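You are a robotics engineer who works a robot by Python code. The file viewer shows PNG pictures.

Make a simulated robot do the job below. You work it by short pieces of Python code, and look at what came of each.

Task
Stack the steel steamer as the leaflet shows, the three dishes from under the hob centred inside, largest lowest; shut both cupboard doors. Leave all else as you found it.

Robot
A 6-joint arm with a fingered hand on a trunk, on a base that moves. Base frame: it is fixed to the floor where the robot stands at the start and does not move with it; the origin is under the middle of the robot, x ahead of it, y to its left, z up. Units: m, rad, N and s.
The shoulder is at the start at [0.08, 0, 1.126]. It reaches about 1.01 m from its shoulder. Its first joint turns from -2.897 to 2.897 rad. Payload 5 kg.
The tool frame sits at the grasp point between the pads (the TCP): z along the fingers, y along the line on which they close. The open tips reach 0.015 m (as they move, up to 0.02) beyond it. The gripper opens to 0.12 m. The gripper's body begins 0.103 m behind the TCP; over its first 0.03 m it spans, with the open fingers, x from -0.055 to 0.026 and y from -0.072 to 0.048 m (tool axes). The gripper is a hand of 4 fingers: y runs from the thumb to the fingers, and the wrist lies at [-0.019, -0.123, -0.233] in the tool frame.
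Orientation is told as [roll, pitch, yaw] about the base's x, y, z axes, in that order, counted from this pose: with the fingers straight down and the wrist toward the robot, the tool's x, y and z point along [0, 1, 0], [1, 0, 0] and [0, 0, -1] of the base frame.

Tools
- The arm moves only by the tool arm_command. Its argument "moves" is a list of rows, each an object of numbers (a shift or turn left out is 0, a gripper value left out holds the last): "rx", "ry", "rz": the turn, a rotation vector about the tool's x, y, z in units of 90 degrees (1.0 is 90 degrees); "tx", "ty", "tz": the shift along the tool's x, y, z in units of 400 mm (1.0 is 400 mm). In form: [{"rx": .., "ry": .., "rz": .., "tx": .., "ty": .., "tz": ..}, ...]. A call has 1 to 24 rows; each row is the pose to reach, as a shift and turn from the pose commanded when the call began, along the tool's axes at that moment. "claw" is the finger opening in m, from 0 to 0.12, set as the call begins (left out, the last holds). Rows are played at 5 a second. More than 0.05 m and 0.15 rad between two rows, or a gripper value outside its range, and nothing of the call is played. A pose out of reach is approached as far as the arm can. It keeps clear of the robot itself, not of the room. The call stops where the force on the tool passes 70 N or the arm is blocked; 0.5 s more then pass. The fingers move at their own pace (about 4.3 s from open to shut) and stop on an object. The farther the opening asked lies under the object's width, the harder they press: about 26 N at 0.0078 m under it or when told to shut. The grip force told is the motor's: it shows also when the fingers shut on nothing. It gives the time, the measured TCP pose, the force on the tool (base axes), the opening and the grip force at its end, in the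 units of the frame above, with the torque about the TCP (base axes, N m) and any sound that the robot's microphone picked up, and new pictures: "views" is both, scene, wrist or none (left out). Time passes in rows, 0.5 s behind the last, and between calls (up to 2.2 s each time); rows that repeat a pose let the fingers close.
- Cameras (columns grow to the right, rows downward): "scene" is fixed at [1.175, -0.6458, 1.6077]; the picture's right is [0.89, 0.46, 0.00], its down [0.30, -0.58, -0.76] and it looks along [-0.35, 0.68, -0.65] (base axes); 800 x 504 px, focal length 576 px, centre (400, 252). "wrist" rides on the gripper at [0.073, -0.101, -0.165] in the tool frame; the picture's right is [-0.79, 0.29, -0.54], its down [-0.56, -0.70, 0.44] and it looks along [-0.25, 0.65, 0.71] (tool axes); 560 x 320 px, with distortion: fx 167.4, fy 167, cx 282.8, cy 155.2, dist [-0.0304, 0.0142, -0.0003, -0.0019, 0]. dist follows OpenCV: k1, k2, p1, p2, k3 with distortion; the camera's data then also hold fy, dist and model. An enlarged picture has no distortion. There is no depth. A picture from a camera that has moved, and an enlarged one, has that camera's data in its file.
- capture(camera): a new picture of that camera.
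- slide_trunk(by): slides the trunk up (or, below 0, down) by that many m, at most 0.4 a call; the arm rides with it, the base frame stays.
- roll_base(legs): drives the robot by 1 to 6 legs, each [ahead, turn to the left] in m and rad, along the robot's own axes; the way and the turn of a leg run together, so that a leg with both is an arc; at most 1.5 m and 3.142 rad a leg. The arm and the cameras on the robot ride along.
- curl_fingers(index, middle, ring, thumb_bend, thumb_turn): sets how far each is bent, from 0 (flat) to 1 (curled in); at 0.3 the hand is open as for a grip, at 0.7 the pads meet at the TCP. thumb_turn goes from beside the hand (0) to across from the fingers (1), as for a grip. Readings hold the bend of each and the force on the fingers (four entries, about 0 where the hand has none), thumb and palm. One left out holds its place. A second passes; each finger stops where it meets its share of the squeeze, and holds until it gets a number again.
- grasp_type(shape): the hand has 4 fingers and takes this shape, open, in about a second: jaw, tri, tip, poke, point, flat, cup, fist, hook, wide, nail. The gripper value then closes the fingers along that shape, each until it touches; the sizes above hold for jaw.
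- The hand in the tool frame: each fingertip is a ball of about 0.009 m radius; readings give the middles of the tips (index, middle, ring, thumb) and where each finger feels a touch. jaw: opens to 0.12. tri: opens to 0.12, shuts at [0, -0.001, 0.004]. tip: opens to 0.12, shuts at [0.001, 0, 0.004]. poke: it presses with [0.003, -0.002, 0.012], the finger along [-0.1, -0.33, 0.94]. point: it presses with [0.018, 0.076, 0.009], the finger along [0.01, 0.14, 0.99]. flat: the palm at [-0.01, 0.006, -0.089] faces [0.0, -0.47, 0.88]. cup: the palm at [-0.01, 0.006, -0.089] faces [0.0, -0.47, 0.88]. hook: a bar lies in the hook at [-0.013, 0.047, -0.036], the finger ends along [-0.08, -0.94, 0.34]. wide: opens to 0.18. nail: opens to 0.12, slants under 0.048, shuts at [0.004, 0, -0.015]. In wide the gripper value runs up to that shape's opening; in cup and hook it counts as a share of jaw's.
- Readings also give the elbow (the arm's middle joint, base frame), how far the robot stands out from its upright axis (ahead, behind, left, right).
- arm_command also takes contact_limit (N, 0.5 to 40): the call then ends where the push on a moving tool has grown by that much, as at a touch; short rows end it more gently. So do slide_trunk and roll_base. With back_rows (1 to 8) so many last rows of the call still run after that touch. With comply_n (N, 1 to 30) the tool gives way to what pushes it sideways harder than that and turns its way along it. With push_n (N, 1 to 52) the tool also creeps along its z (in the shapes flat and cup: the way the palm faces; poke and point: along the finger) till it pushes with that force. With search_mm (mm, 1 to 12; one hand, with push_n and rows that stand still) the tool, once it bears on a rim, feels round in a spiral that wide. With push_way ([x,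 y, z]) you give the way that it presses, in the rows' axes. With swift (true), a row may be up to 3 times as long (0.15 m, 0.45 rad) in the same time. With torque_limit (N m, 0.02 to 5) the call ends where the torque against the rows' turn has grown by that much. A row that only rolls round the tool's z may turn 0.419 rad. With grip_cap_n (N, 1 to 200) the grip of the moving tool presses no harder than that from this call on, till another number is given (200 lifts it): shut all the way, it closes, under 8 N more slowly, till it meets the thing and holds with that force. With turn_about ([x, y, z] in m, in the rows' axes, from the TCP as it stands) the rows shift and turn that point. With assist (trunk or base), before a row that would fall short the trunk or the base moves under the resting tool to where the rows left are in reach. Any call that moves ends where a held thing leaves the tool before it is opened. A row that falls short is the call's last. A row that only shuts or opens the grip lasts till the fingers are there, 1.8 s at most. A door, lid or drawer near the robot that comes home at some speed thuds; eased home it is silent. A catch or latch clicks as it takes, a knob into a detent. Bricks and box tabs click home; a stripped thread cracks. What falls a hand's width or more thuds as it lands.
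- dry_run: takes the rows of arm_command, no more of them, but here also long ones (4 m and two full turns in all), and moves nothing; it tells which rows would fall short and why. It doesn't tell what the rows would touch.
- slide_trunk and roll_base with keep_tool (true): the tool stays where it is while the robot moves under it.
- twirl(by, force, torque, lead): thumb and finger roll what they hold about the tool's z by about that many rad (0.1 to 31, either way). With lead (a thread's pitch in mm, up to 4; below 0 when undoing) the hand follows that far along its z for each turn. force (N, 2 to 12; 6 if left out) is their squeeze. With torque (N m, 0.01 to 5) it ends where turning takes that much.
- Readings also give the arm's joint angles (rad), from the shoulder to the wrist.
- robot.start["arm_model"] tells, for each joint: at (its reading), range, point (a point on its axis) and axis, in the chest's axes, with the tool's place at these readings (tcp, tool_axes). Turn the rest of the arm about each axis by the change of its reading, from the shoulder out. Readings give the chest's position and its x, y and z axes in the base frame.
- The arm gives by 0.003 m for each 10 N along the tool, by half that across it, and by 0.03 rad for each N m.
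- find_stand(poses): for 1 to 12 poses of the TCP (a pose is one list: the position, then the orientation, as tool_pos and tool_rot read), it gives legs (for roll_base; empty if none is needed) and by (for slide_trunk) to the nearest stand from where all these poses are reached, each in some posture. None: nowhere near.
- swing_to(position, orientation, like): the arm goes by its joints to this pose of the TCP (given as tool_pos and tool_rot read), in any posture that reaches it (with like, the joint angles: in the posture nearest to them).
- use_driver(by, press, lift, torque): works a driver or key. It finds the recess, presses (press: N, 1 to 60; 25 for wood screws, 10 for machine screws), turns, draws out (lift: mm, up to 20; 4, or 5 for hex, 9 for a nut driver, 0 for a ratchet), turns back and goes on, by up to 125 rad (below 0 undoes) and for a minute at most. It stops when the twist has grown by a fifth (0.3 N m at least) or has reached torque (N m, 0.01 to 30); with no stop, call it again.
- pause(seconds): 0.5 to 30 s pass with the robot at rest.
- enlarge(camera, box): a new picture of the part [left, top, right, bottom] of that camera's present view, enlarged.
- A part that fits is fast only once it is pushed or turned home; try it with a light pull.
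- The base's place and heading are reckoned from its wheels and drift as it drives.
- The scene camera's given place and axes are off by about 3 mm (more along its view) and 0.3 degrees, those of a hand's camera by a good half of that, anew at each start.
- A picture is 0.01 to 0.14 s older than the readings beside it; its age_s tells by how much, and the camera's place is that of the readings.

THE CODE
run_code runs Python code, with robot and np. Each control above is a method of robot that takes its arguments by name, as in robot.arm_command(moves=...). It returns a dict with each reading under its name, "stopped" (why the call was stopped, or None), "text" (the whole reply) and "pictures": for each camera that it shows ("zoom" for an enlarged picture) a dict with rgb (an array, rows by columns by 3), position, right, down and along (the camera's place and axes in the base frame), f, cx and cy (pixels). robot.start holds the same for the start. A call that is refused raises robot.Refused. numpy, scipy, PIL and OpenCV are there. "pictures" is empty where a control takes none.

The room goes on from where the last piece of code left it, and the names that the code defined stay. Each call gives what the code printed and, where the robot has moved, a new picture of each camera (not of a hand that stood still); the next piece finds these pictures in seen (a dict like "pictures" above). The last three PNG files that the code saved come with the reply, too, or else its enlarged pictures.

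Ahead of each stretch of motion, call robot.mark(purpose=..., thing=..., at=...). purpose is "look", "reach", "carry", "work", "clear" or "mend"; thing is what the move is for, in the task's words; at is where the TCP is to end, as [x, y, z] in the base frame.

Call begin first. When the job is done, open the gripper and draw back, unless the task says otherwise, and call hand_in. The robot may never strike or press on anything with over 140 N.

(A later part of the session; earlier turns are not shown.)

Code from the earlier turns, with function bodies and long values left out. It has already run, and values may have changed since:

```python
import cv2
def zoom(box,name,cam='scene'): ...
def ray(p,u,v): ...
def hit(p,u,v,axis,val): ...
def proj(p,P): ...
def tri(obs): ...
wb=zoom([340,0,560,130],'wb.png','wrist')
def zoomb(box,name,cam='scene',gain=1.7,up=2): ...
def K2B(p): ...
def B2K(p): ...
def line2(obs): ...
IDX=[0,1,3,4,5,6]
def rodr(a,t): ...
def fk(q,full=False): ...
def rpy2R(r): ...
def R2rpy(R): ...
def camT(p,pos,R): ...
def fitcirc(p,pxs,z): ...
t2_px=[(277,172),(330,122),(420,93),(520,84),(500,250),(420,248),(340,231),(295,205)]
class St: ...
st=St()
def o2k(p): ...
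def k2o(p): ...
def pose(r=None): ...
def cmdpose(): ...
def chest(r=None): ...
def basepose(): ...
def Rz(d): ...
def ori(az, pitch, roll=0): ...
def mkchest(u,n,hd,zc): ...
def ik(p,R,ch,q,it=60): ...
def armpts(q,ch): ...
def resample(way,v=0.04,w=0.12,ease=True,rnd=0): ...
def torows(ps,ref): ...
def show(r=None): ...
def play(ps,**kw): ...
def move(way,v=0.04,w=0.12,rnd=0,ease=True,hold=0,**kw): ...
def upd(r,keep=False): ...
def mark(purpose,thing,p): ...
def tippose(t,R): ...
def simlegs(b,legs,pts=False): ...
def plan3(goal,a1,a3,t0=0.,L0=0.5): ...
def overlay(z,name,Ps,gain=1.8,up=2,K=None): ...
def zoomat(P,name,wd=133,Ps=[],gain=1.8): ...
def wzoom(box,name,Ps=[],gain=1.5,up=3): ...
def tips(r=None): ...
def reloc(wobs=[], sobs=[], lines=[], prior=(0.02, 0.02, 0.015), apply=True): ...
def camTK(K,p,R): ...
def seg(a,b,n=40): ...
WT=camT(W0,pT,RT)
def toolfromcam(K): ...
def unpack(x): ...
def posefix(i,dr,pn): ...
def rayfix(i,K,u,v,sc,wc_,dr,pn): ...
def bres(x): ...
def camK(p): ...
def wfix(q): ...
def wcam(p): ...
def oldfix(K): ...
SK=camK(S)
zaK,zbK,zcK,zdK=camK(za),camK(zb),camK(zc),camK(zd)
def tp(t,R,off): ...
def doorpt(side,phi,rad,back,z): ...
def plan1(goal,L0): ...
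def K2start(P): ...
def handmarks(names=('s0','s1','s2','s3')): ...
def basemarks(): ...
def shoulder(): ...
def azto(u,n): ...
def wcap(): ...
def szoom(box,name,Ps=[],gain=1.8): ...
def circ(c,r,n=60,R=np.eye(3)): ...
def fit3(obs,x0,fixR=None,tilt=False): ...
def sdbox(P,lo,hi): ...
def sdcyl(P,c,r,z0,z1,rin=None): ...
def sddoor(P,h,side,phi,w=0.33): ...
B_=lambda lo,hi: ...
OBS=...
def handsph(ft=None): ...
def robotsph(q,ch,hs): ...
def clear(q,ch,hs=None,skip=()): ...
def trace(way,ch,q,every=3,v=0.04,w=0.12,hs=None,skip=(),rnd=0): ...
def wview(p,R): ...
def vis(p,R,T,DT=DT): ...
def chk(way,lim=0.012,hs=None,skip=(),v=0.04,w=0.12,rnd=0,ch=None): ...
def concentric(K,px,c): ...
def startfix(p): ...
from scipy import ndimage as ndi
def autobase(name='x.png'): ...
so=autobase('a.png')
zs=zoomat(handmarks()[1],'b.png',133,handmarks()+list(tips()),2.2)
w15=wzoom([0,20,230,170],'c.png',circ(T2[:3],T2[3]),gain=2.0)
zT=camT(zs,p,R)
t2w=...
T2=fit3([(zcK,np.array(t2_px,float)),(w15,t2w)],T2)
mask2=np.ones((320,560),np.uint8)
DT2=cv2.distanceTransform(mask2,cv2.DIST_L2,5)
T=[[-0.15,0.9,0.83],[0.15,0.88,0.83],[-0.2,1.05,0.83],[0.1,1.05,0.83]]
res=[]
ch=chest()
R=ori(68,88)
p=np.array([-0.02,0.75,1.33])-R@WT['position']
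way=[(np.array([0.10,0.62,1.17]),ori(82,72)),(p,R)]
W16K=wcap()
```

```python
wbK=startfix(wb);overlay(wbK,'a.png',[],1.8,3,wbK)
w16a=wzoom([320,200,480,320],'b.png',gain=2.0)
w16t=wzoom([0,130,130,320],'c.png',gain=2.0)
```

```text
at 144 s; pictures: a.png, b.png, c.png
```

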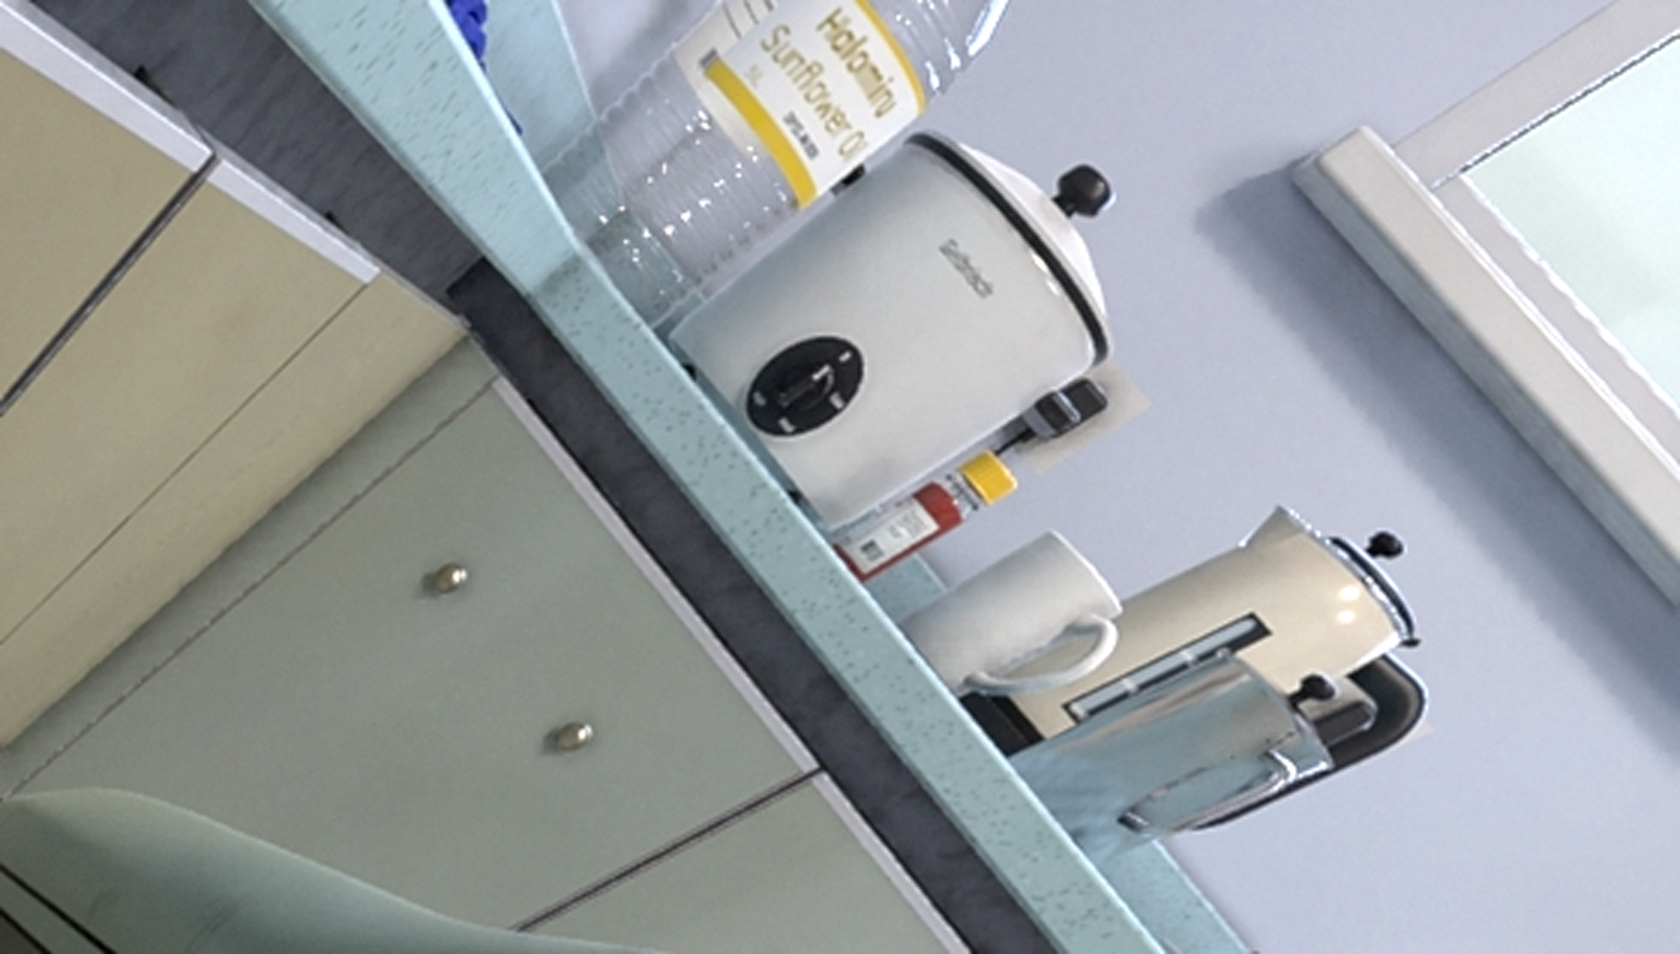

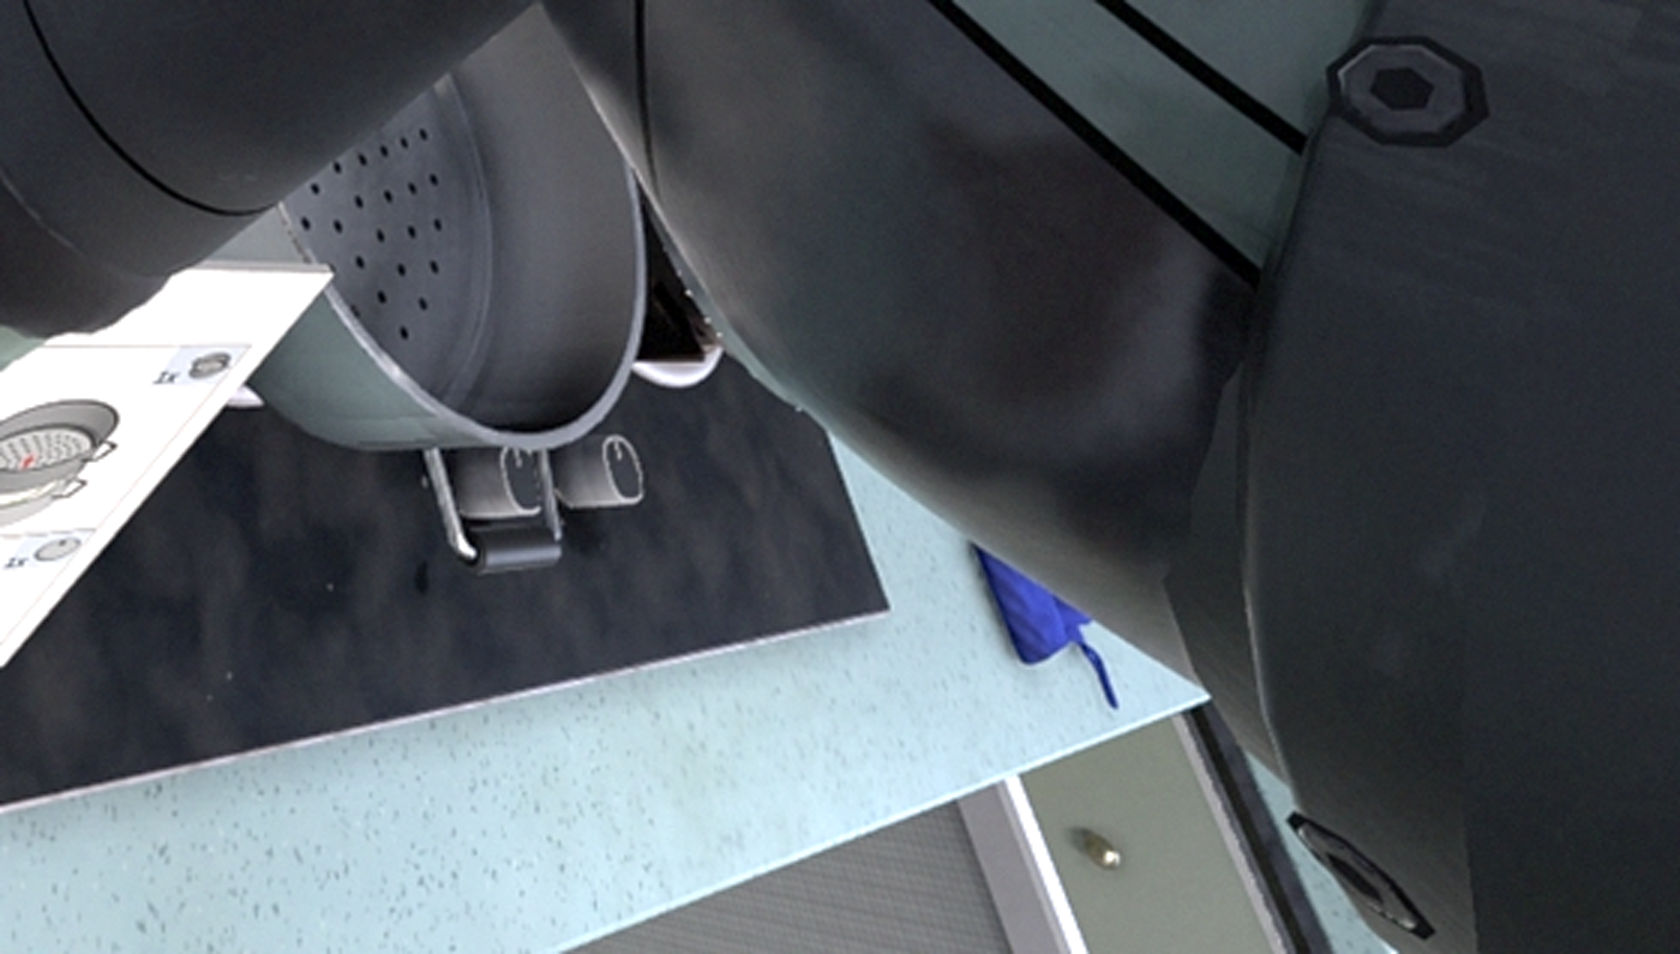

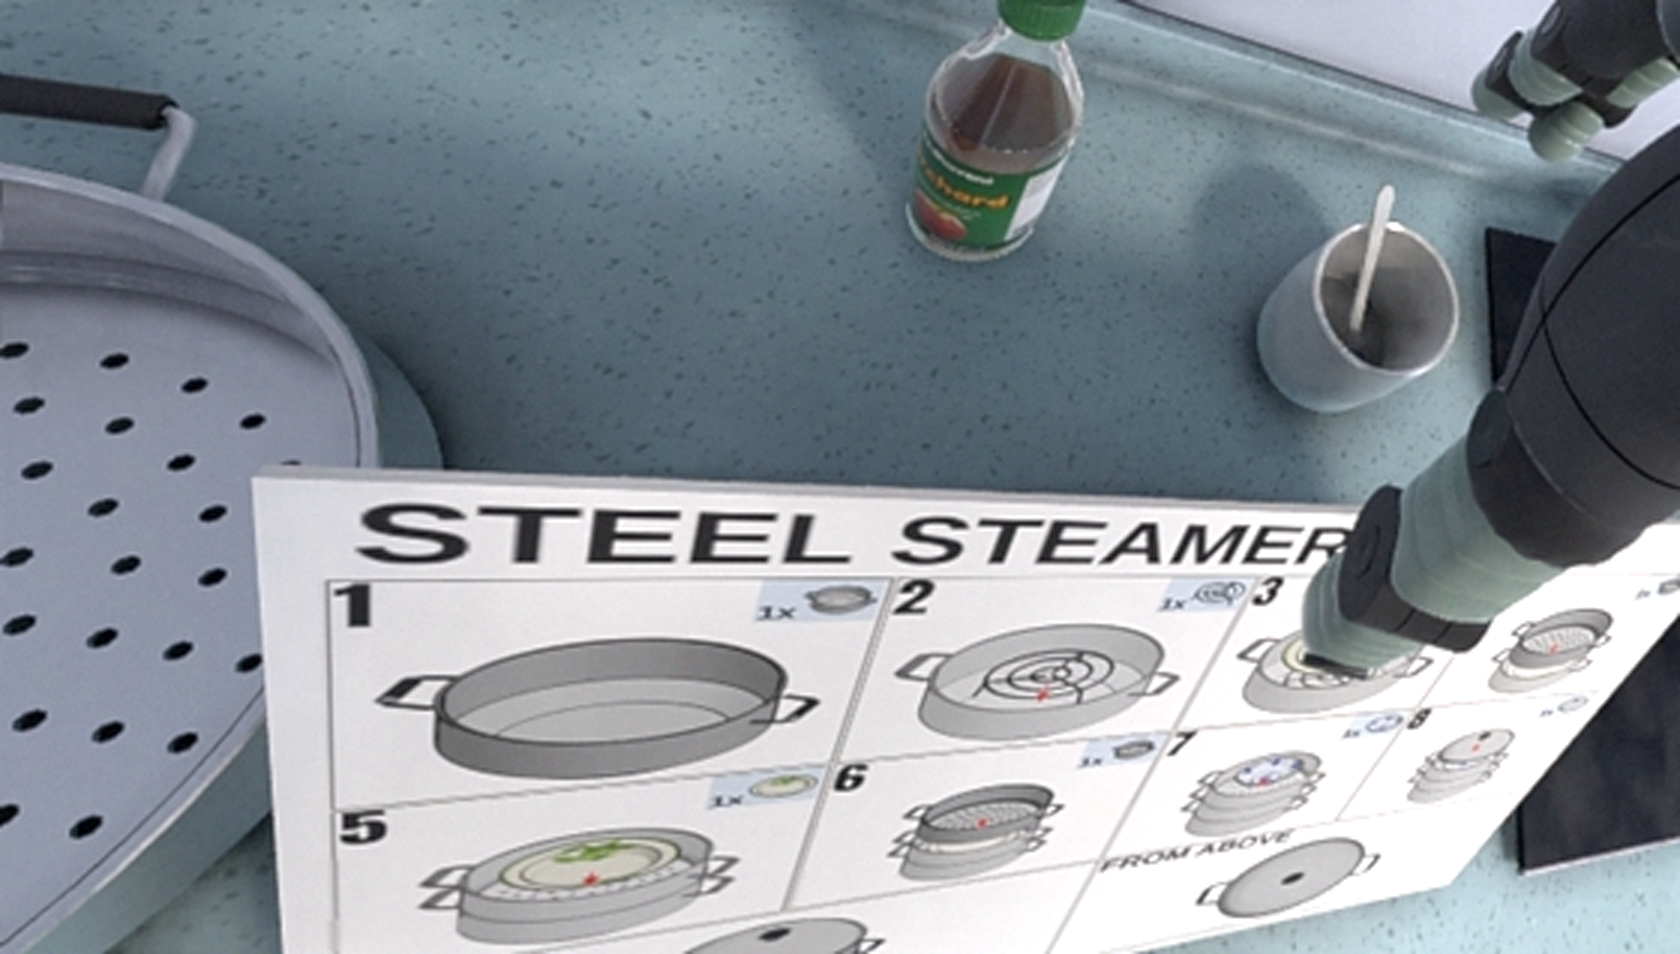

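```python
sh=shoulder()
def polar(a,r,z): return np.array([sh[0]+r*np.cos(np.radians(a)),sh[1]+r*np.sin(np.radians(a)),z])
way=[(polar(72,0.70,1.18),ori(55,82)),(polar(45,0.62,1.19),ori(27,76)),(polar(15,0.60,1.2),ori(-8,72)),(polar(-22,0.60,1.2),ori(-48,70))]
trace([cmdpose()]+way,chest(),st.r['joint angles'],6,rnd=2)
chk(way,0.03,rnd=2)
mark('look','trivet elsewhere in the kitchen',way[-1][0])
move(way,v=0.047,w=0.14,rnd=2)
W17K=wcap();overlay(W17K,'a.png',[],1.6,3,W17K)
```

```text
0 [0.09  0.821 1.171] q [-1.57  1.21  0.99 -0.28 -1.57  0.36] e 0.0 wr [0.06 0.69 1.4 ] (0.034, 'wshelf', 9)
6 [0.273 0.698 1.178] q [-1.32  0.95  1.63 -0.27 -1.83  0.21] e 0.0 wr [0.21 0.56 1.39] (0.11, 'leaflet', 10)
12 [0.446 0.538 1.186] q [-1.01  0.81  1.98 -0.32 -1.97  0.14] e 0.0 wr [0.33 0.42 1.39] (0.263, 't1', 10)
18 [0.586 0.35  1.193] q [-0.66  0.75  2.16 -0.4  -2.01  0.11] e 0.003 wr [0.42 0.28 1.39] (0.355, 'top', 'arm6')
19 [0.603 0.315 1.194] q [-0.6   0.74  2.18 -0.41 -2.01  0.11] e 0.005 wr [0.43 0.26 1.39] (0.366, 'top', 'arm6')
20 [0.621 0.28  1.196] q [-0.54  0.74  2.19 -0.43 -2.01  0.11] e 0.004 wr [0.44 0.24 1.38] (0.377, 'top', 'arm6')
24 [0.674 0.135 1.2  ] q [-0.3   0.73  2.2  -0.49 -2.    0.12] e 0.0 wr [0.48 0.15 1.38] (0.43, 'top', 'arm6')
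27 [0.673 0.018 1.2  ] q [-0.12  0.71  2.25 -0.53 -2.01  0.1 ] e 0.004 wr [0.49 0.07 1.38] (0.474, 'top', 'arm6')
28 [ 0.671 -0.021  1.2  ] q [-0.05  0.71  2.26 -0.54 -2.01  0.1 ] e 0.004 wr [0.49 0.05 1.38] (0.477, 'wallL', 'arm0')
29 [ 0.669 -0.061  1.2  ] q [ 0.02  0.71  2.26 -0.54 -2.01  0.11] e 0.002 wr [0.49 0.02 1.38] (0.477, 'wallL', 'arm0')
30 [ 0.666 -0.1    1.2  ] q [ 0.08  0.71  2.25 -0.54 -2.    0.11] e 0.0 wr [ 0.5  -0.    1.38] (0.477, 'wallL', 'arm0')
34 [ 0.659 -0.222  1.2  ] q [ 0.29  0.73  2.16 -0.55 -1.94  0.16] e 0.0 wr [ 0.51 -0.09  1.38] (0.477, 'wallL', 'arm0')
  min clearance (0.034, 'wshelf', 9, 0)
Traceback (most recent call last):
  File "code64", line 6, in <module>
    chk(way,0.03,rnd=2)
    ~~~^^^^^^^^^^^^^^^^
  File "code49", line 8, in chk
    q,e=ik(p,R,ch,q);c=clear(q,ch,hs,skip);assert e<3e-3 and c[0]>lim,(p,e,c)
                                                  ^^^^^^^^^^^^^^^^^^^
AssertionError: (array([0.6035, 0.315 , 1.1944]), 0.0047991287397869155, (0.366, 'top', 'arm6'))
at 144 s; pictures: none, as the robot has not moved
```

```python
way=[(polar(72,0.72,1.18),ori(55,80)),(polar(45,0.66,1.185),ori(27,73)),(polar(12,0.64,1.19),ori(-10,68)),(polar(-22,0.63,1.19),ori(-48,66))]
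chk(way,0.03,rnd=2)
mark('look','trivet elsewhere in the kitchen',way[-1][0])
move(way,v=0.047,w=0.14,rnd=2)
W17K=wcap();overlay(W17K,'a.png',[],1.6,3,W17K)
```

```text
t 150.7 stop None TCP [ 0.6875 -0.2334  1.1873] z [ 0.2699 -0.3045 -0.9135] y [ 0.6127 -0.6776  0.4068]
 F [-0.3 -0.2  0.4] T [-0.01 -0.04  0.01] gap 0.1141 grip 0.0 ff [0.0, 0.0, 0.0, 0.0, 0.0, 0.0] bend [0.3, 0.3, 0.95, 0.34, 0.97]
 q [0.283, 0.688, 0.0, 2.096, -0.55, -1.78, 0.208] chest z 1.3371 base [ 0.0242 -0.0042  0.0643]
  | joints allow a turn about the tool's z of: [0.873, -1.396]
at 151 s; pictures: scene, wrist, a.png
```

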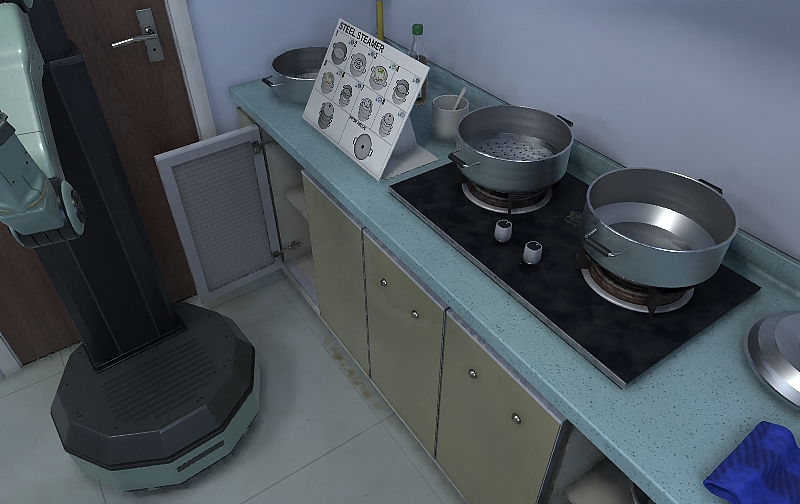

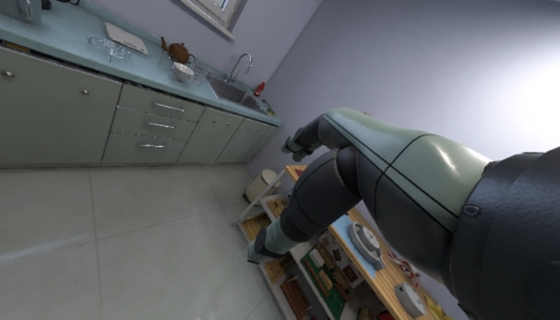

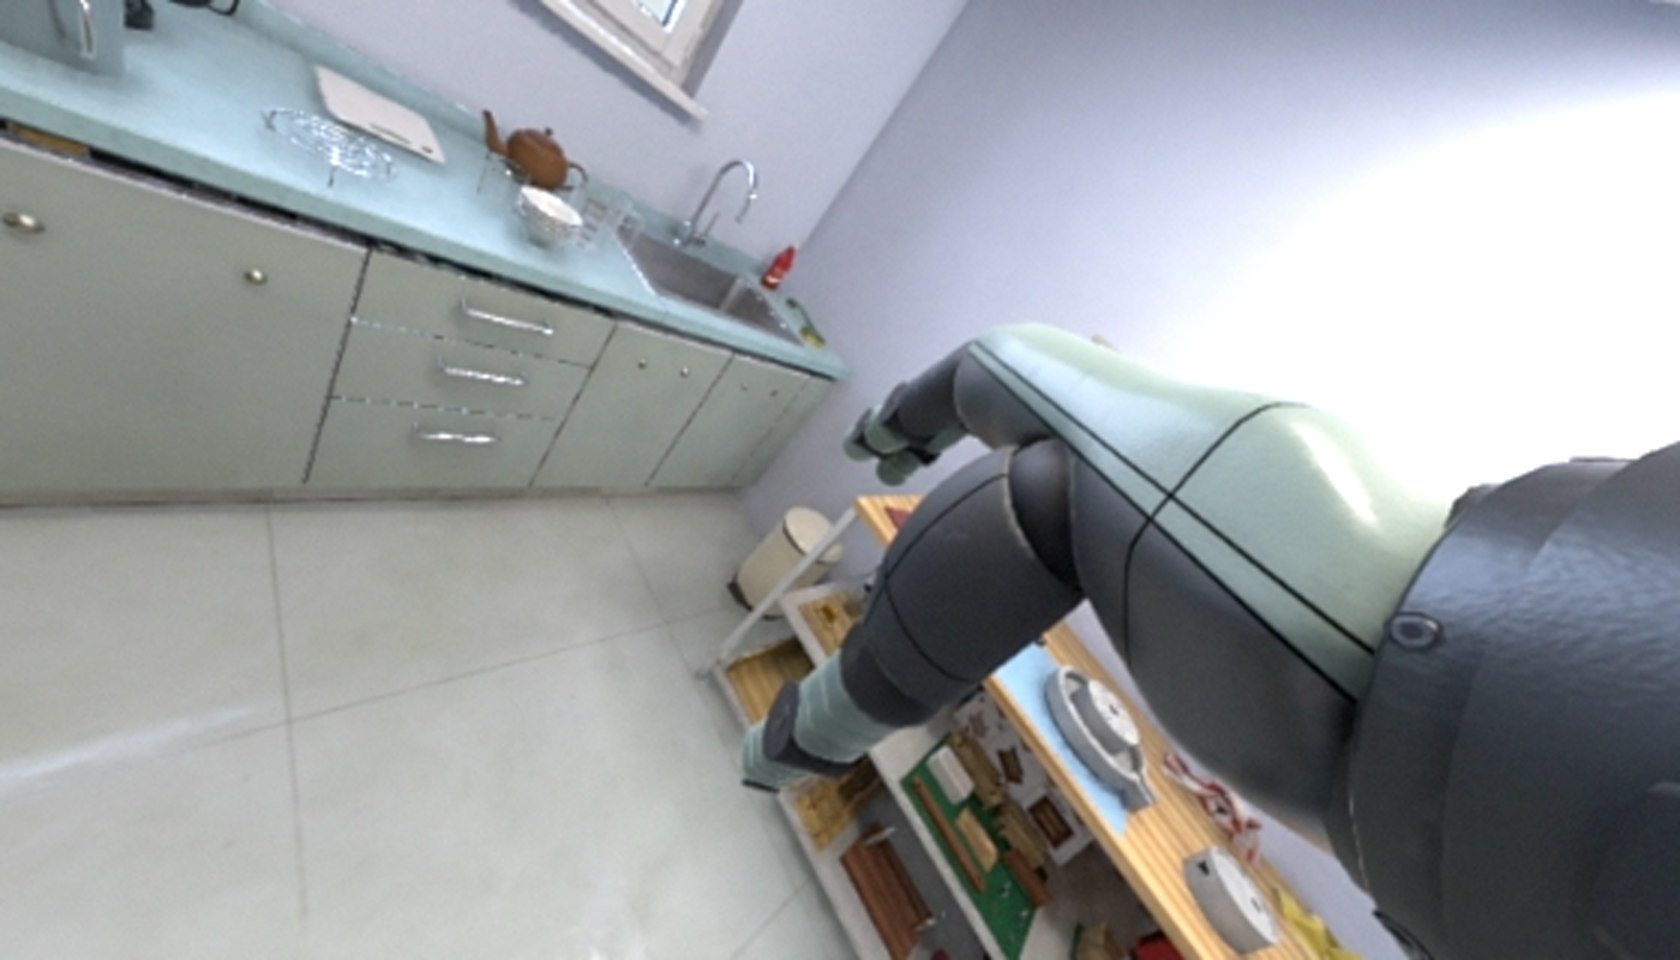

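```python
w17=wzoom([62,20,157,74],'a.png',gain=1.5)
print(hit(W17K,110,47,2,0.842),'table',hit(W17K,705/3,675/3,2,0),hit(W17K,830/3,900/3,2,0),'edge',hit(W17K,330/3,208/3,2,0.797))
```

```text
[ 1.7927 -0.2498  0.842 ] table [ 1.0295 -1.1081  0.    ] [ 0.3603 -1.1377  0.    ] edge [ 1.6562 -0.242   0.797 ]
at 151 s; pictures: a.png
```

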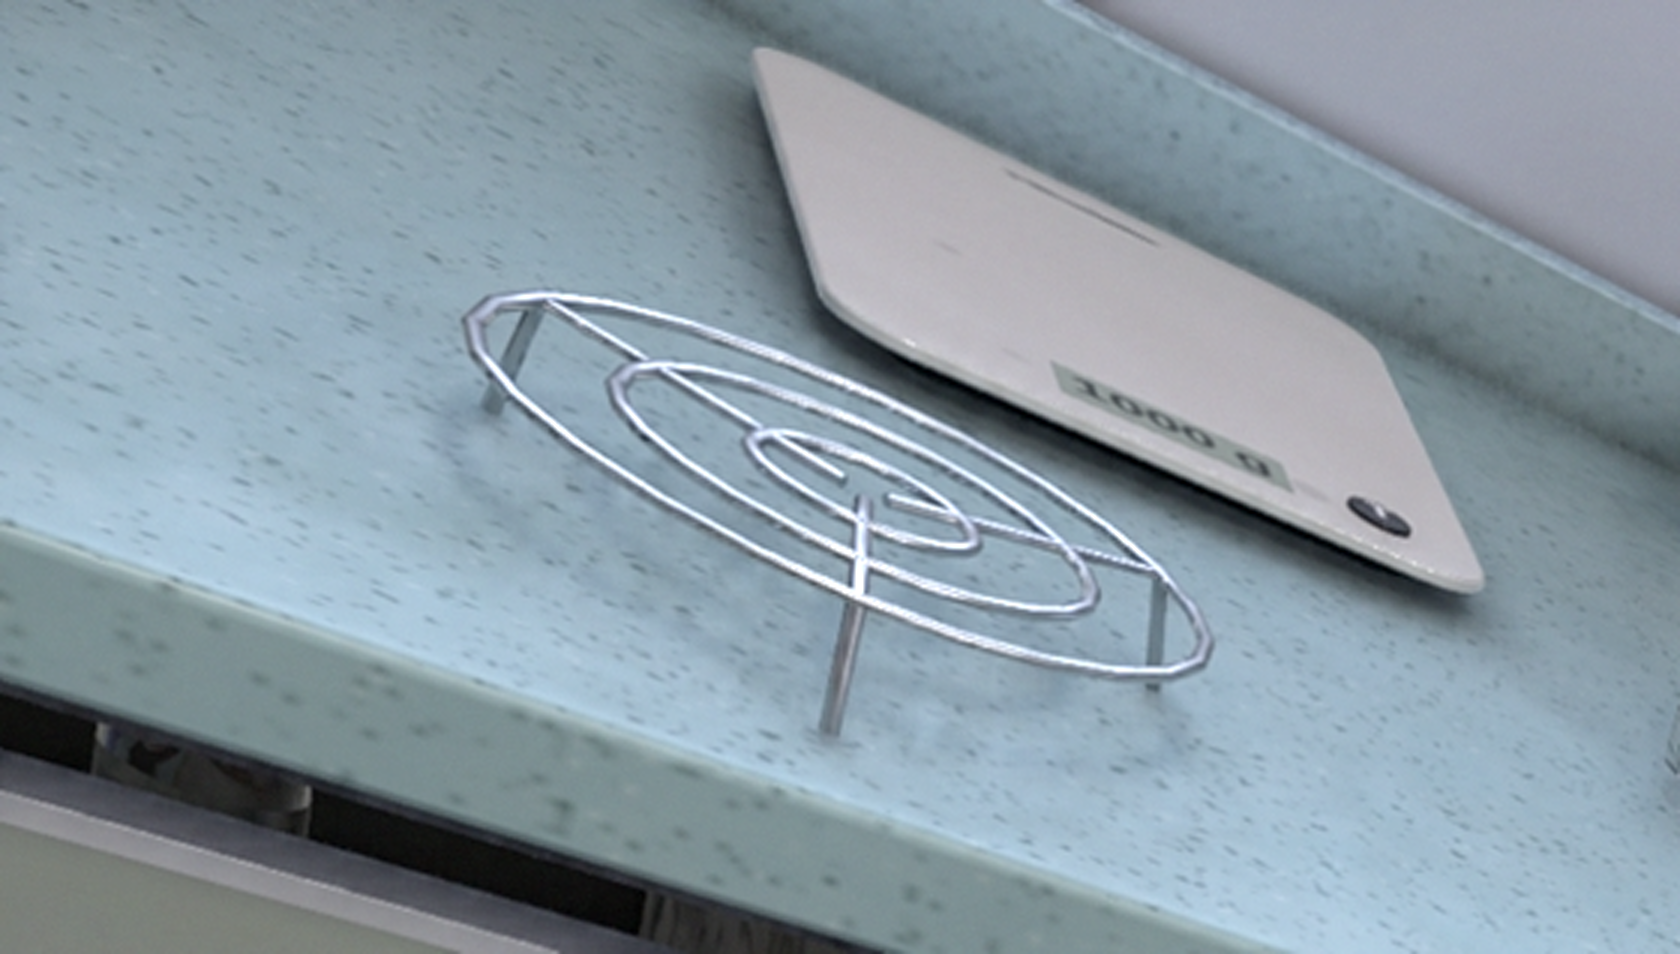

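```python
tr17=np.array([(471,322),(520,298),(620,305),(780,356),(900,408),(1050,485),(1160,570),(1205,645),(1160,671),(1050,660),(860,600),(700,522),(560,430),(490,370)])/3
for zz in (0.83,0.84,0.85): print(zz,fitcirc(w17,tr17,zz))
feet=[hit(w17,u/3,v/3,2,0.797) for u,v in [(492,408),(829,733),(1154,686)]];print(feet,np.mean(feet,0))
legs=plan1([0.99,0.055],1.0);print(legs)
mark('reach','trivet',[1.79,-0.25,0.84])
upd(robot.roll_base(legs=legs))
W18K=wcap();overlay(W18K,'a.png',[],1.6,3,W18K)
```

```text
0.83 (array([ 1.8203, -0.261 ]), 0.0743, 0.0012)
0.84 (array([ 1.7949, -0.2568]), 0.0727, 0.0011)
0.85 (array([ 1.7694, -0.2527]), 0.0712, 0.0011)
[array([ 1.8574, -0.1963,  0.797 ]), array([ 1.7292, -0.2495,  0.797 ]), array([ 1.8428, -0.3328,  0.797 ])] [ 1.8098 -0.2595  0.797 ]
[[0.967662324251011, -0.006234301561858949]]
t 156.3 stop None TCP [ 1.6435 -0.1923  1.1875] z [ 0.2631 -0.3103 -0.9135] y [ 0.5976 -0.6909  0.4068]
 F [-0.1  0.6 -0.5] T [-0.02 -0.01  0.02] gap 0.1141 grip 0.1 ff [0.0, 0.0, 0.0, 0.1, 0.0, 0.0] bend [0.3, 0.3, 0.95, 0.34, 0.97]
 q [0.279, 0.688, 0.0, 2.096, -0.552, -1.78, 0.208] chest z 1.3369 base [0.9879 0.0511 0.0433]
at 156 s; pictures: scene, wrist, a.png
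```

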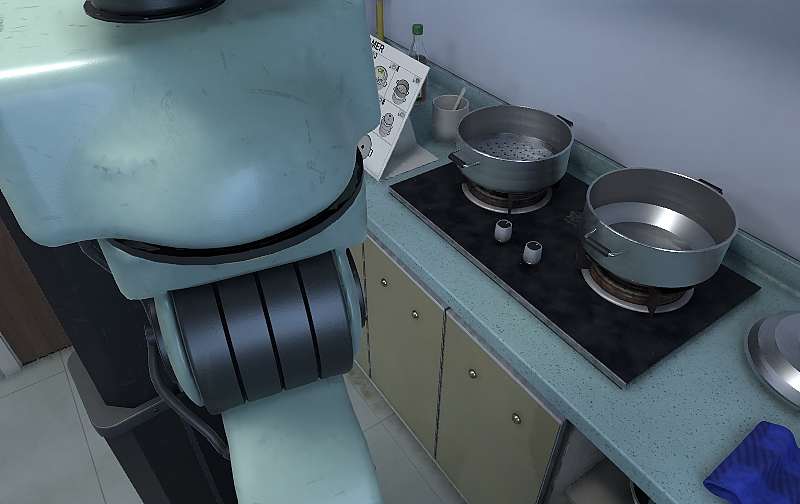

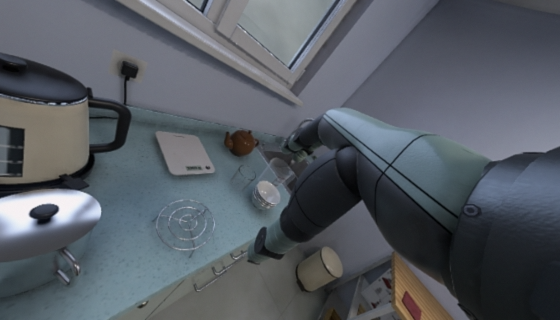

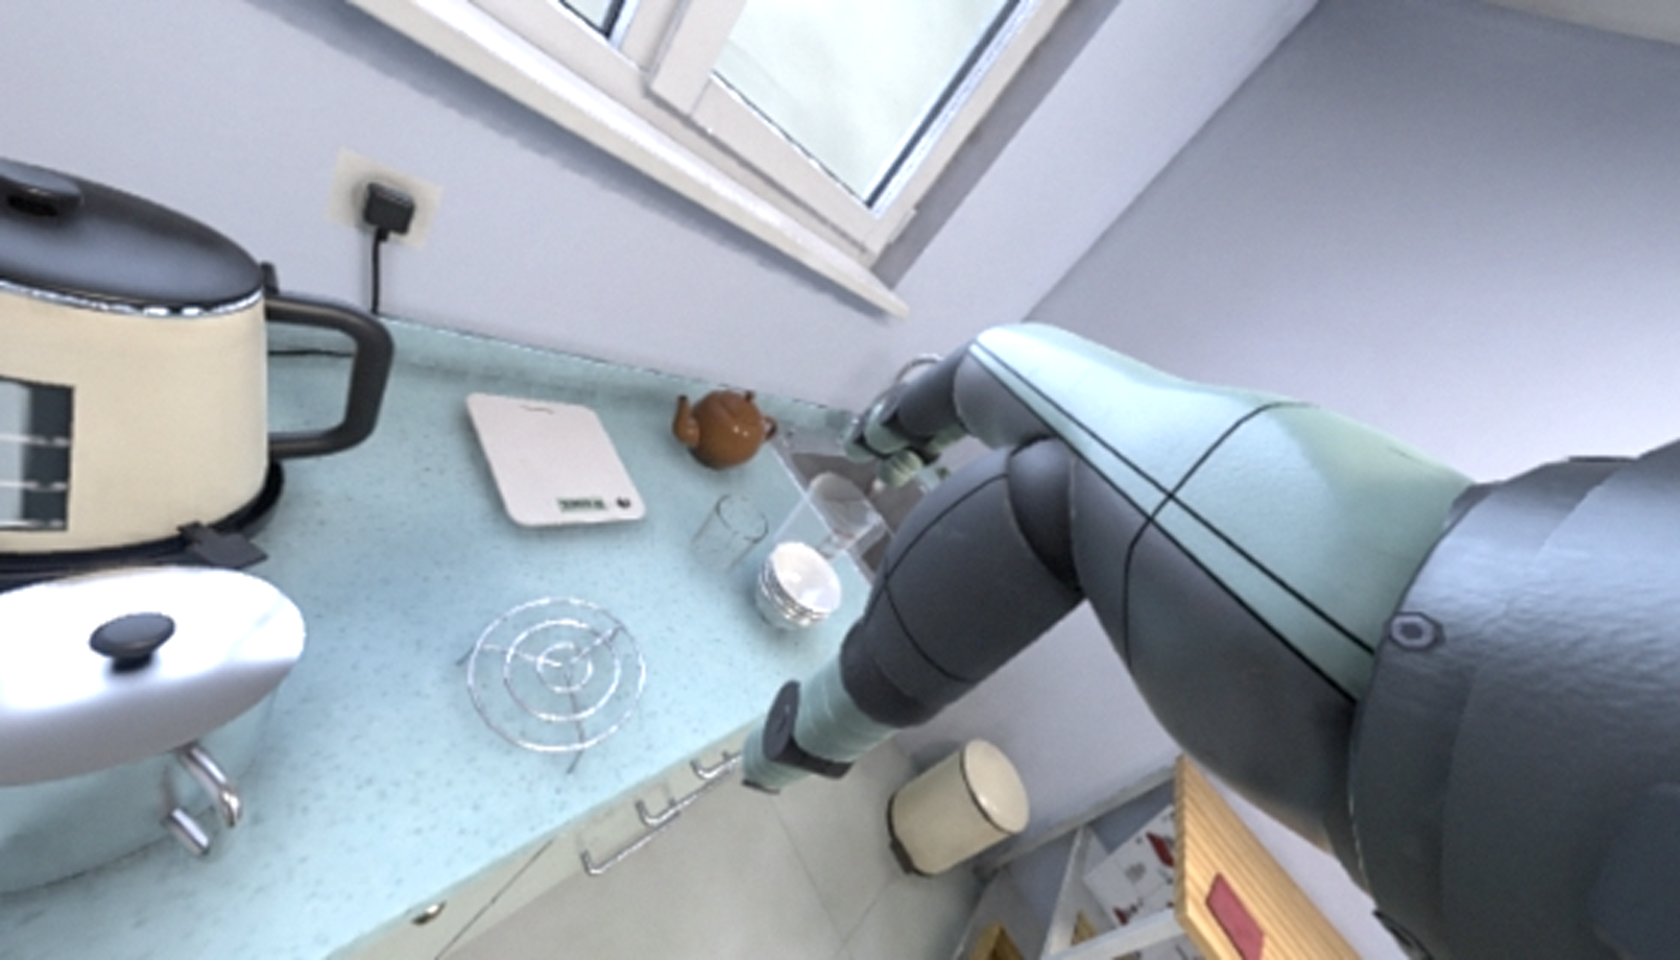

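```python
w18=wzoom([125,190,245,265],'a.png',gain=1.4)
print(W18K['position'],'can knob',hit(W18K,132/3,632/3,2,0.98),'can base',hit(W18K,275/3,700/3,2,0.797),hit(W18K,150/3,840/3,2,0.797),'handle',hit(W18K,235/3,810/3,2,0.92),'kettle handle',hit(W18K,385/3,345/3,2,0.98))
```

```text
[ 1.5947 -0.0238  1.297 ] can knob [ 1.7991 -0.0399  0.98  ] can base [ 1.8421 -0.1025  0.797 ] [ 1.7775 -0.0553  0.797 ] handle [ 1.7317 -0.0681  0.92  ] kettle handle [ 2.0348 -0.1559  0.98  ]
at 156 s; pictures: a.png
```

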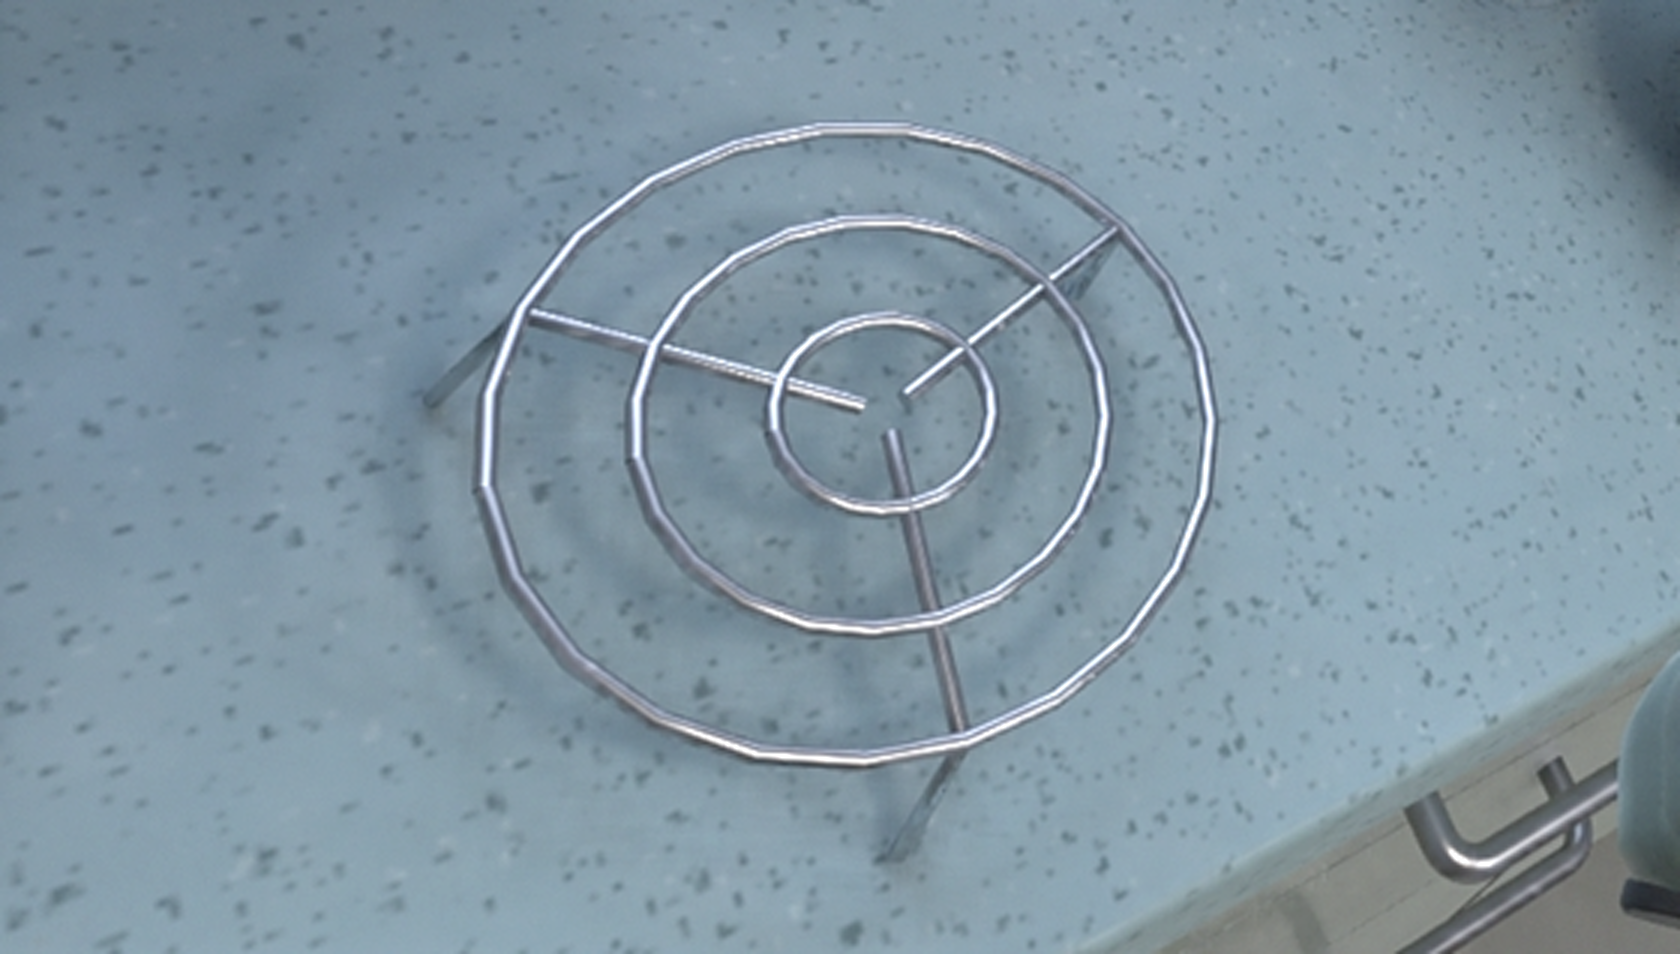

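```python
tr18=np.array([(483,487),(489,395),(524,313),(578,240),(650,183),(732,147),(820,130),(905,130),(985,148),(1060,182),(1120,228),(1167,287),(1198,352),(1211,422),(1203,497),(1175,570),(1125,640),(1055,698),(965,740),(862,760),(755,753),(655,720),(572,660),(512,580)])/3
feet=np.array([hit(w18,u/3,v/3,2,0.799) for u,v in [(432,402),(890,856)]])
for zz in (0.83,0.835,0.84,0.845):
    c_,r_,e_=fitcirc(w18,tr18,zz);j=[hit(w18,u/3,v/3,2,zz)[:2]-c_ for u,v in [(524,313),(965,740)]];f=feet[:,:2]-c_
    print(zz,c_,r_,e_,np.linalg.norm(f,axis=1),[round(float(np.degrees(np.arctan2(a[1],a[0]))),1) for a in list(j)+list(f)])
OBS['can']=lambda P:sdcyl(P,np.array([1.80,-0.035]),0.08,0.8,0.975)
OBS['kettle']=B_([1.9,-0.17,0.8],[2.1,0.1,1.05])
OBS['column']=B_([1.44,0.71,0.8],[2.3,1.14,2.5])
upd(robot.grasp_type(shape='wide'));print(st.r['fingertips'])
```

```text
0.83 [ 1.7865 -0.2717] 0.0734 0.0002 [0.0793 0.0813] [52.5, 172.7, 55.4, 169.5]
0.835 [ 1.7844 -0.2691] 0.0726 0.0002 [0.0784 0.0789] [52.5, 172.7, 53.1, 171.2]
0.84 [ 1.7824 -0.2664] 0.0718 0.0002 [0.0775 0.0765] [52.5, 172.7, 50.7, 172.9]
0.845 [ 1.7803 -0.2637] 0.0711 0.0002 [0.0769 0.0741] [52.5, 172.7, 48.2, 174.7]
t 157.2 stop None TCP [ 1.6457 -0.192   1.1881] z [ 0.2634 -0.3101 -0.9135] y [ 0.5983 -0.6903  0.4068]
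 F [-0.2 -0.  -0.3] T [-0.03 -0.03  0.  ] gap 0.179 grip 0.0 ff [0.1, 0.1, 0.1, 0.0, 0.0, 0.0] bend [0.14, 0.16, 0.18, 0.0, 1.0]
 q [0.279, 0.688, 0.0, 2.096, -0.552, -1.778, 0.208] chest z 1.3358 base [0.9879 0.051  0.0433]
[[0.0082, 0.0976, -0.0172], [-0.0139, 0.0977, -0.0174], [-0.0361, 0.0914, -0.0185], [-0.0002, -0.0999, -0.0182]]
at 157 s; pictures: scene, wrist
```

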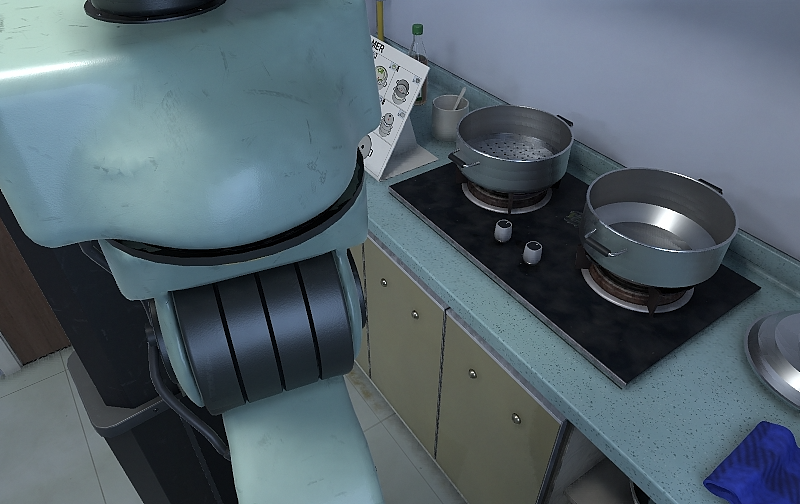

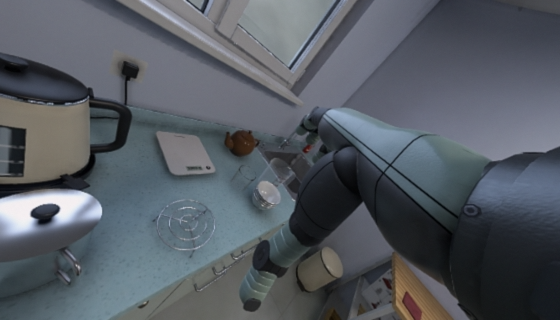

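```python
TRV=np.array([1.7835,-0.268,0.837]);Rg=ori(-22,86)
pg=TRV-Rg@np.array([-0.005,0,-0.016])
way=[(pg+[-0.02,0.005,0.16],ori(-27,82)),(pg+[0,0,0.045],Rg)]
trace([cmdpose()]+way+[(pg,Rg)],chest(),st.r['joint angles'],3,rnd=1)
chk(way,0.015,rnd=1)
mark('reach','trivet',pg)
move(way,rnd=1,claw=0.168);print(st.r['fingertips'])
w19=wzoom([170,70,400,320],'a.png',circ(TRV,0.0722)+circ(TRV,0.0217,20),gain=1.5)
```

```text
0 [ 1.646 -0.192  1.188] q [ 0.28  0.69  2.1  -0.55 -1.78  0.21] e 0.0 wr [ 1.5  -0.05  1.35] (0.234, 'can', 25)
3 [ 1.694 -0.219  1.105] q [ 0.38  0.65  1.88 -0.31 -1.61  0.2 ] e 0.0 wr [ 1.54 -0.11  1.29] (0.171, 'can', 25)
6 [ 1.75  -0.249  1.009] q [ 0.47  0.69  1.51 -0.08 -1.38  0.08] e 0.0 wr [ 1.6  -0.18  1.22] (0.126, 'kettle', 9)
9 [ 1.78  -0.262  0.901] q [ 0.49  0.74  1.12  0.03 -1.13 -0.04] e 0.0 wr [ 1.64 -0.22  1.12] (0.088, 'can', 4)
12 [ 1.786 -0.264  0.821] q [ 0.5   0.76  0.85  0.06 -0.9  -0.09] e 0.0 wr [ 1.65 -0.23  1.04] (0.022, 'far', 25)
  min clearance (0.022, 'far', 25, 12)
t 159.8 stop None TCP [ 1.7858 -0.2646  0.8639] z [ 0.0688 -0.0219 -0.9974] y [ 0.9219 -0.3808  0.0719]
 F [ 0.7 -0.  -0.3] T [ 0.04 -0.    0.01] gap 0.1678 grip 0.0 ff [0.0, 0.1, 0.0, 0.0, 0.1, 0.0] bend [0.19, 0.19, 0.16, 0.0, 1.0]
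 q [0.501, 0.763, 0.0, 0.977, 0.054, -1.026, -0.075] chest z 1.3358 base [0.9879 0.051  0.0433]
  | joints allow a turn about the tool's z of: [1.047, -0.698]
[[0.0083, 0.0925, -0.0135], [-0.0138, 0.0931, -0.0135], [-0.0349, 0.0936, -0.017], [-0.0003, -0.0936, -0.0151]]
at 160 s; pictures: scene, wrist, a.png
```

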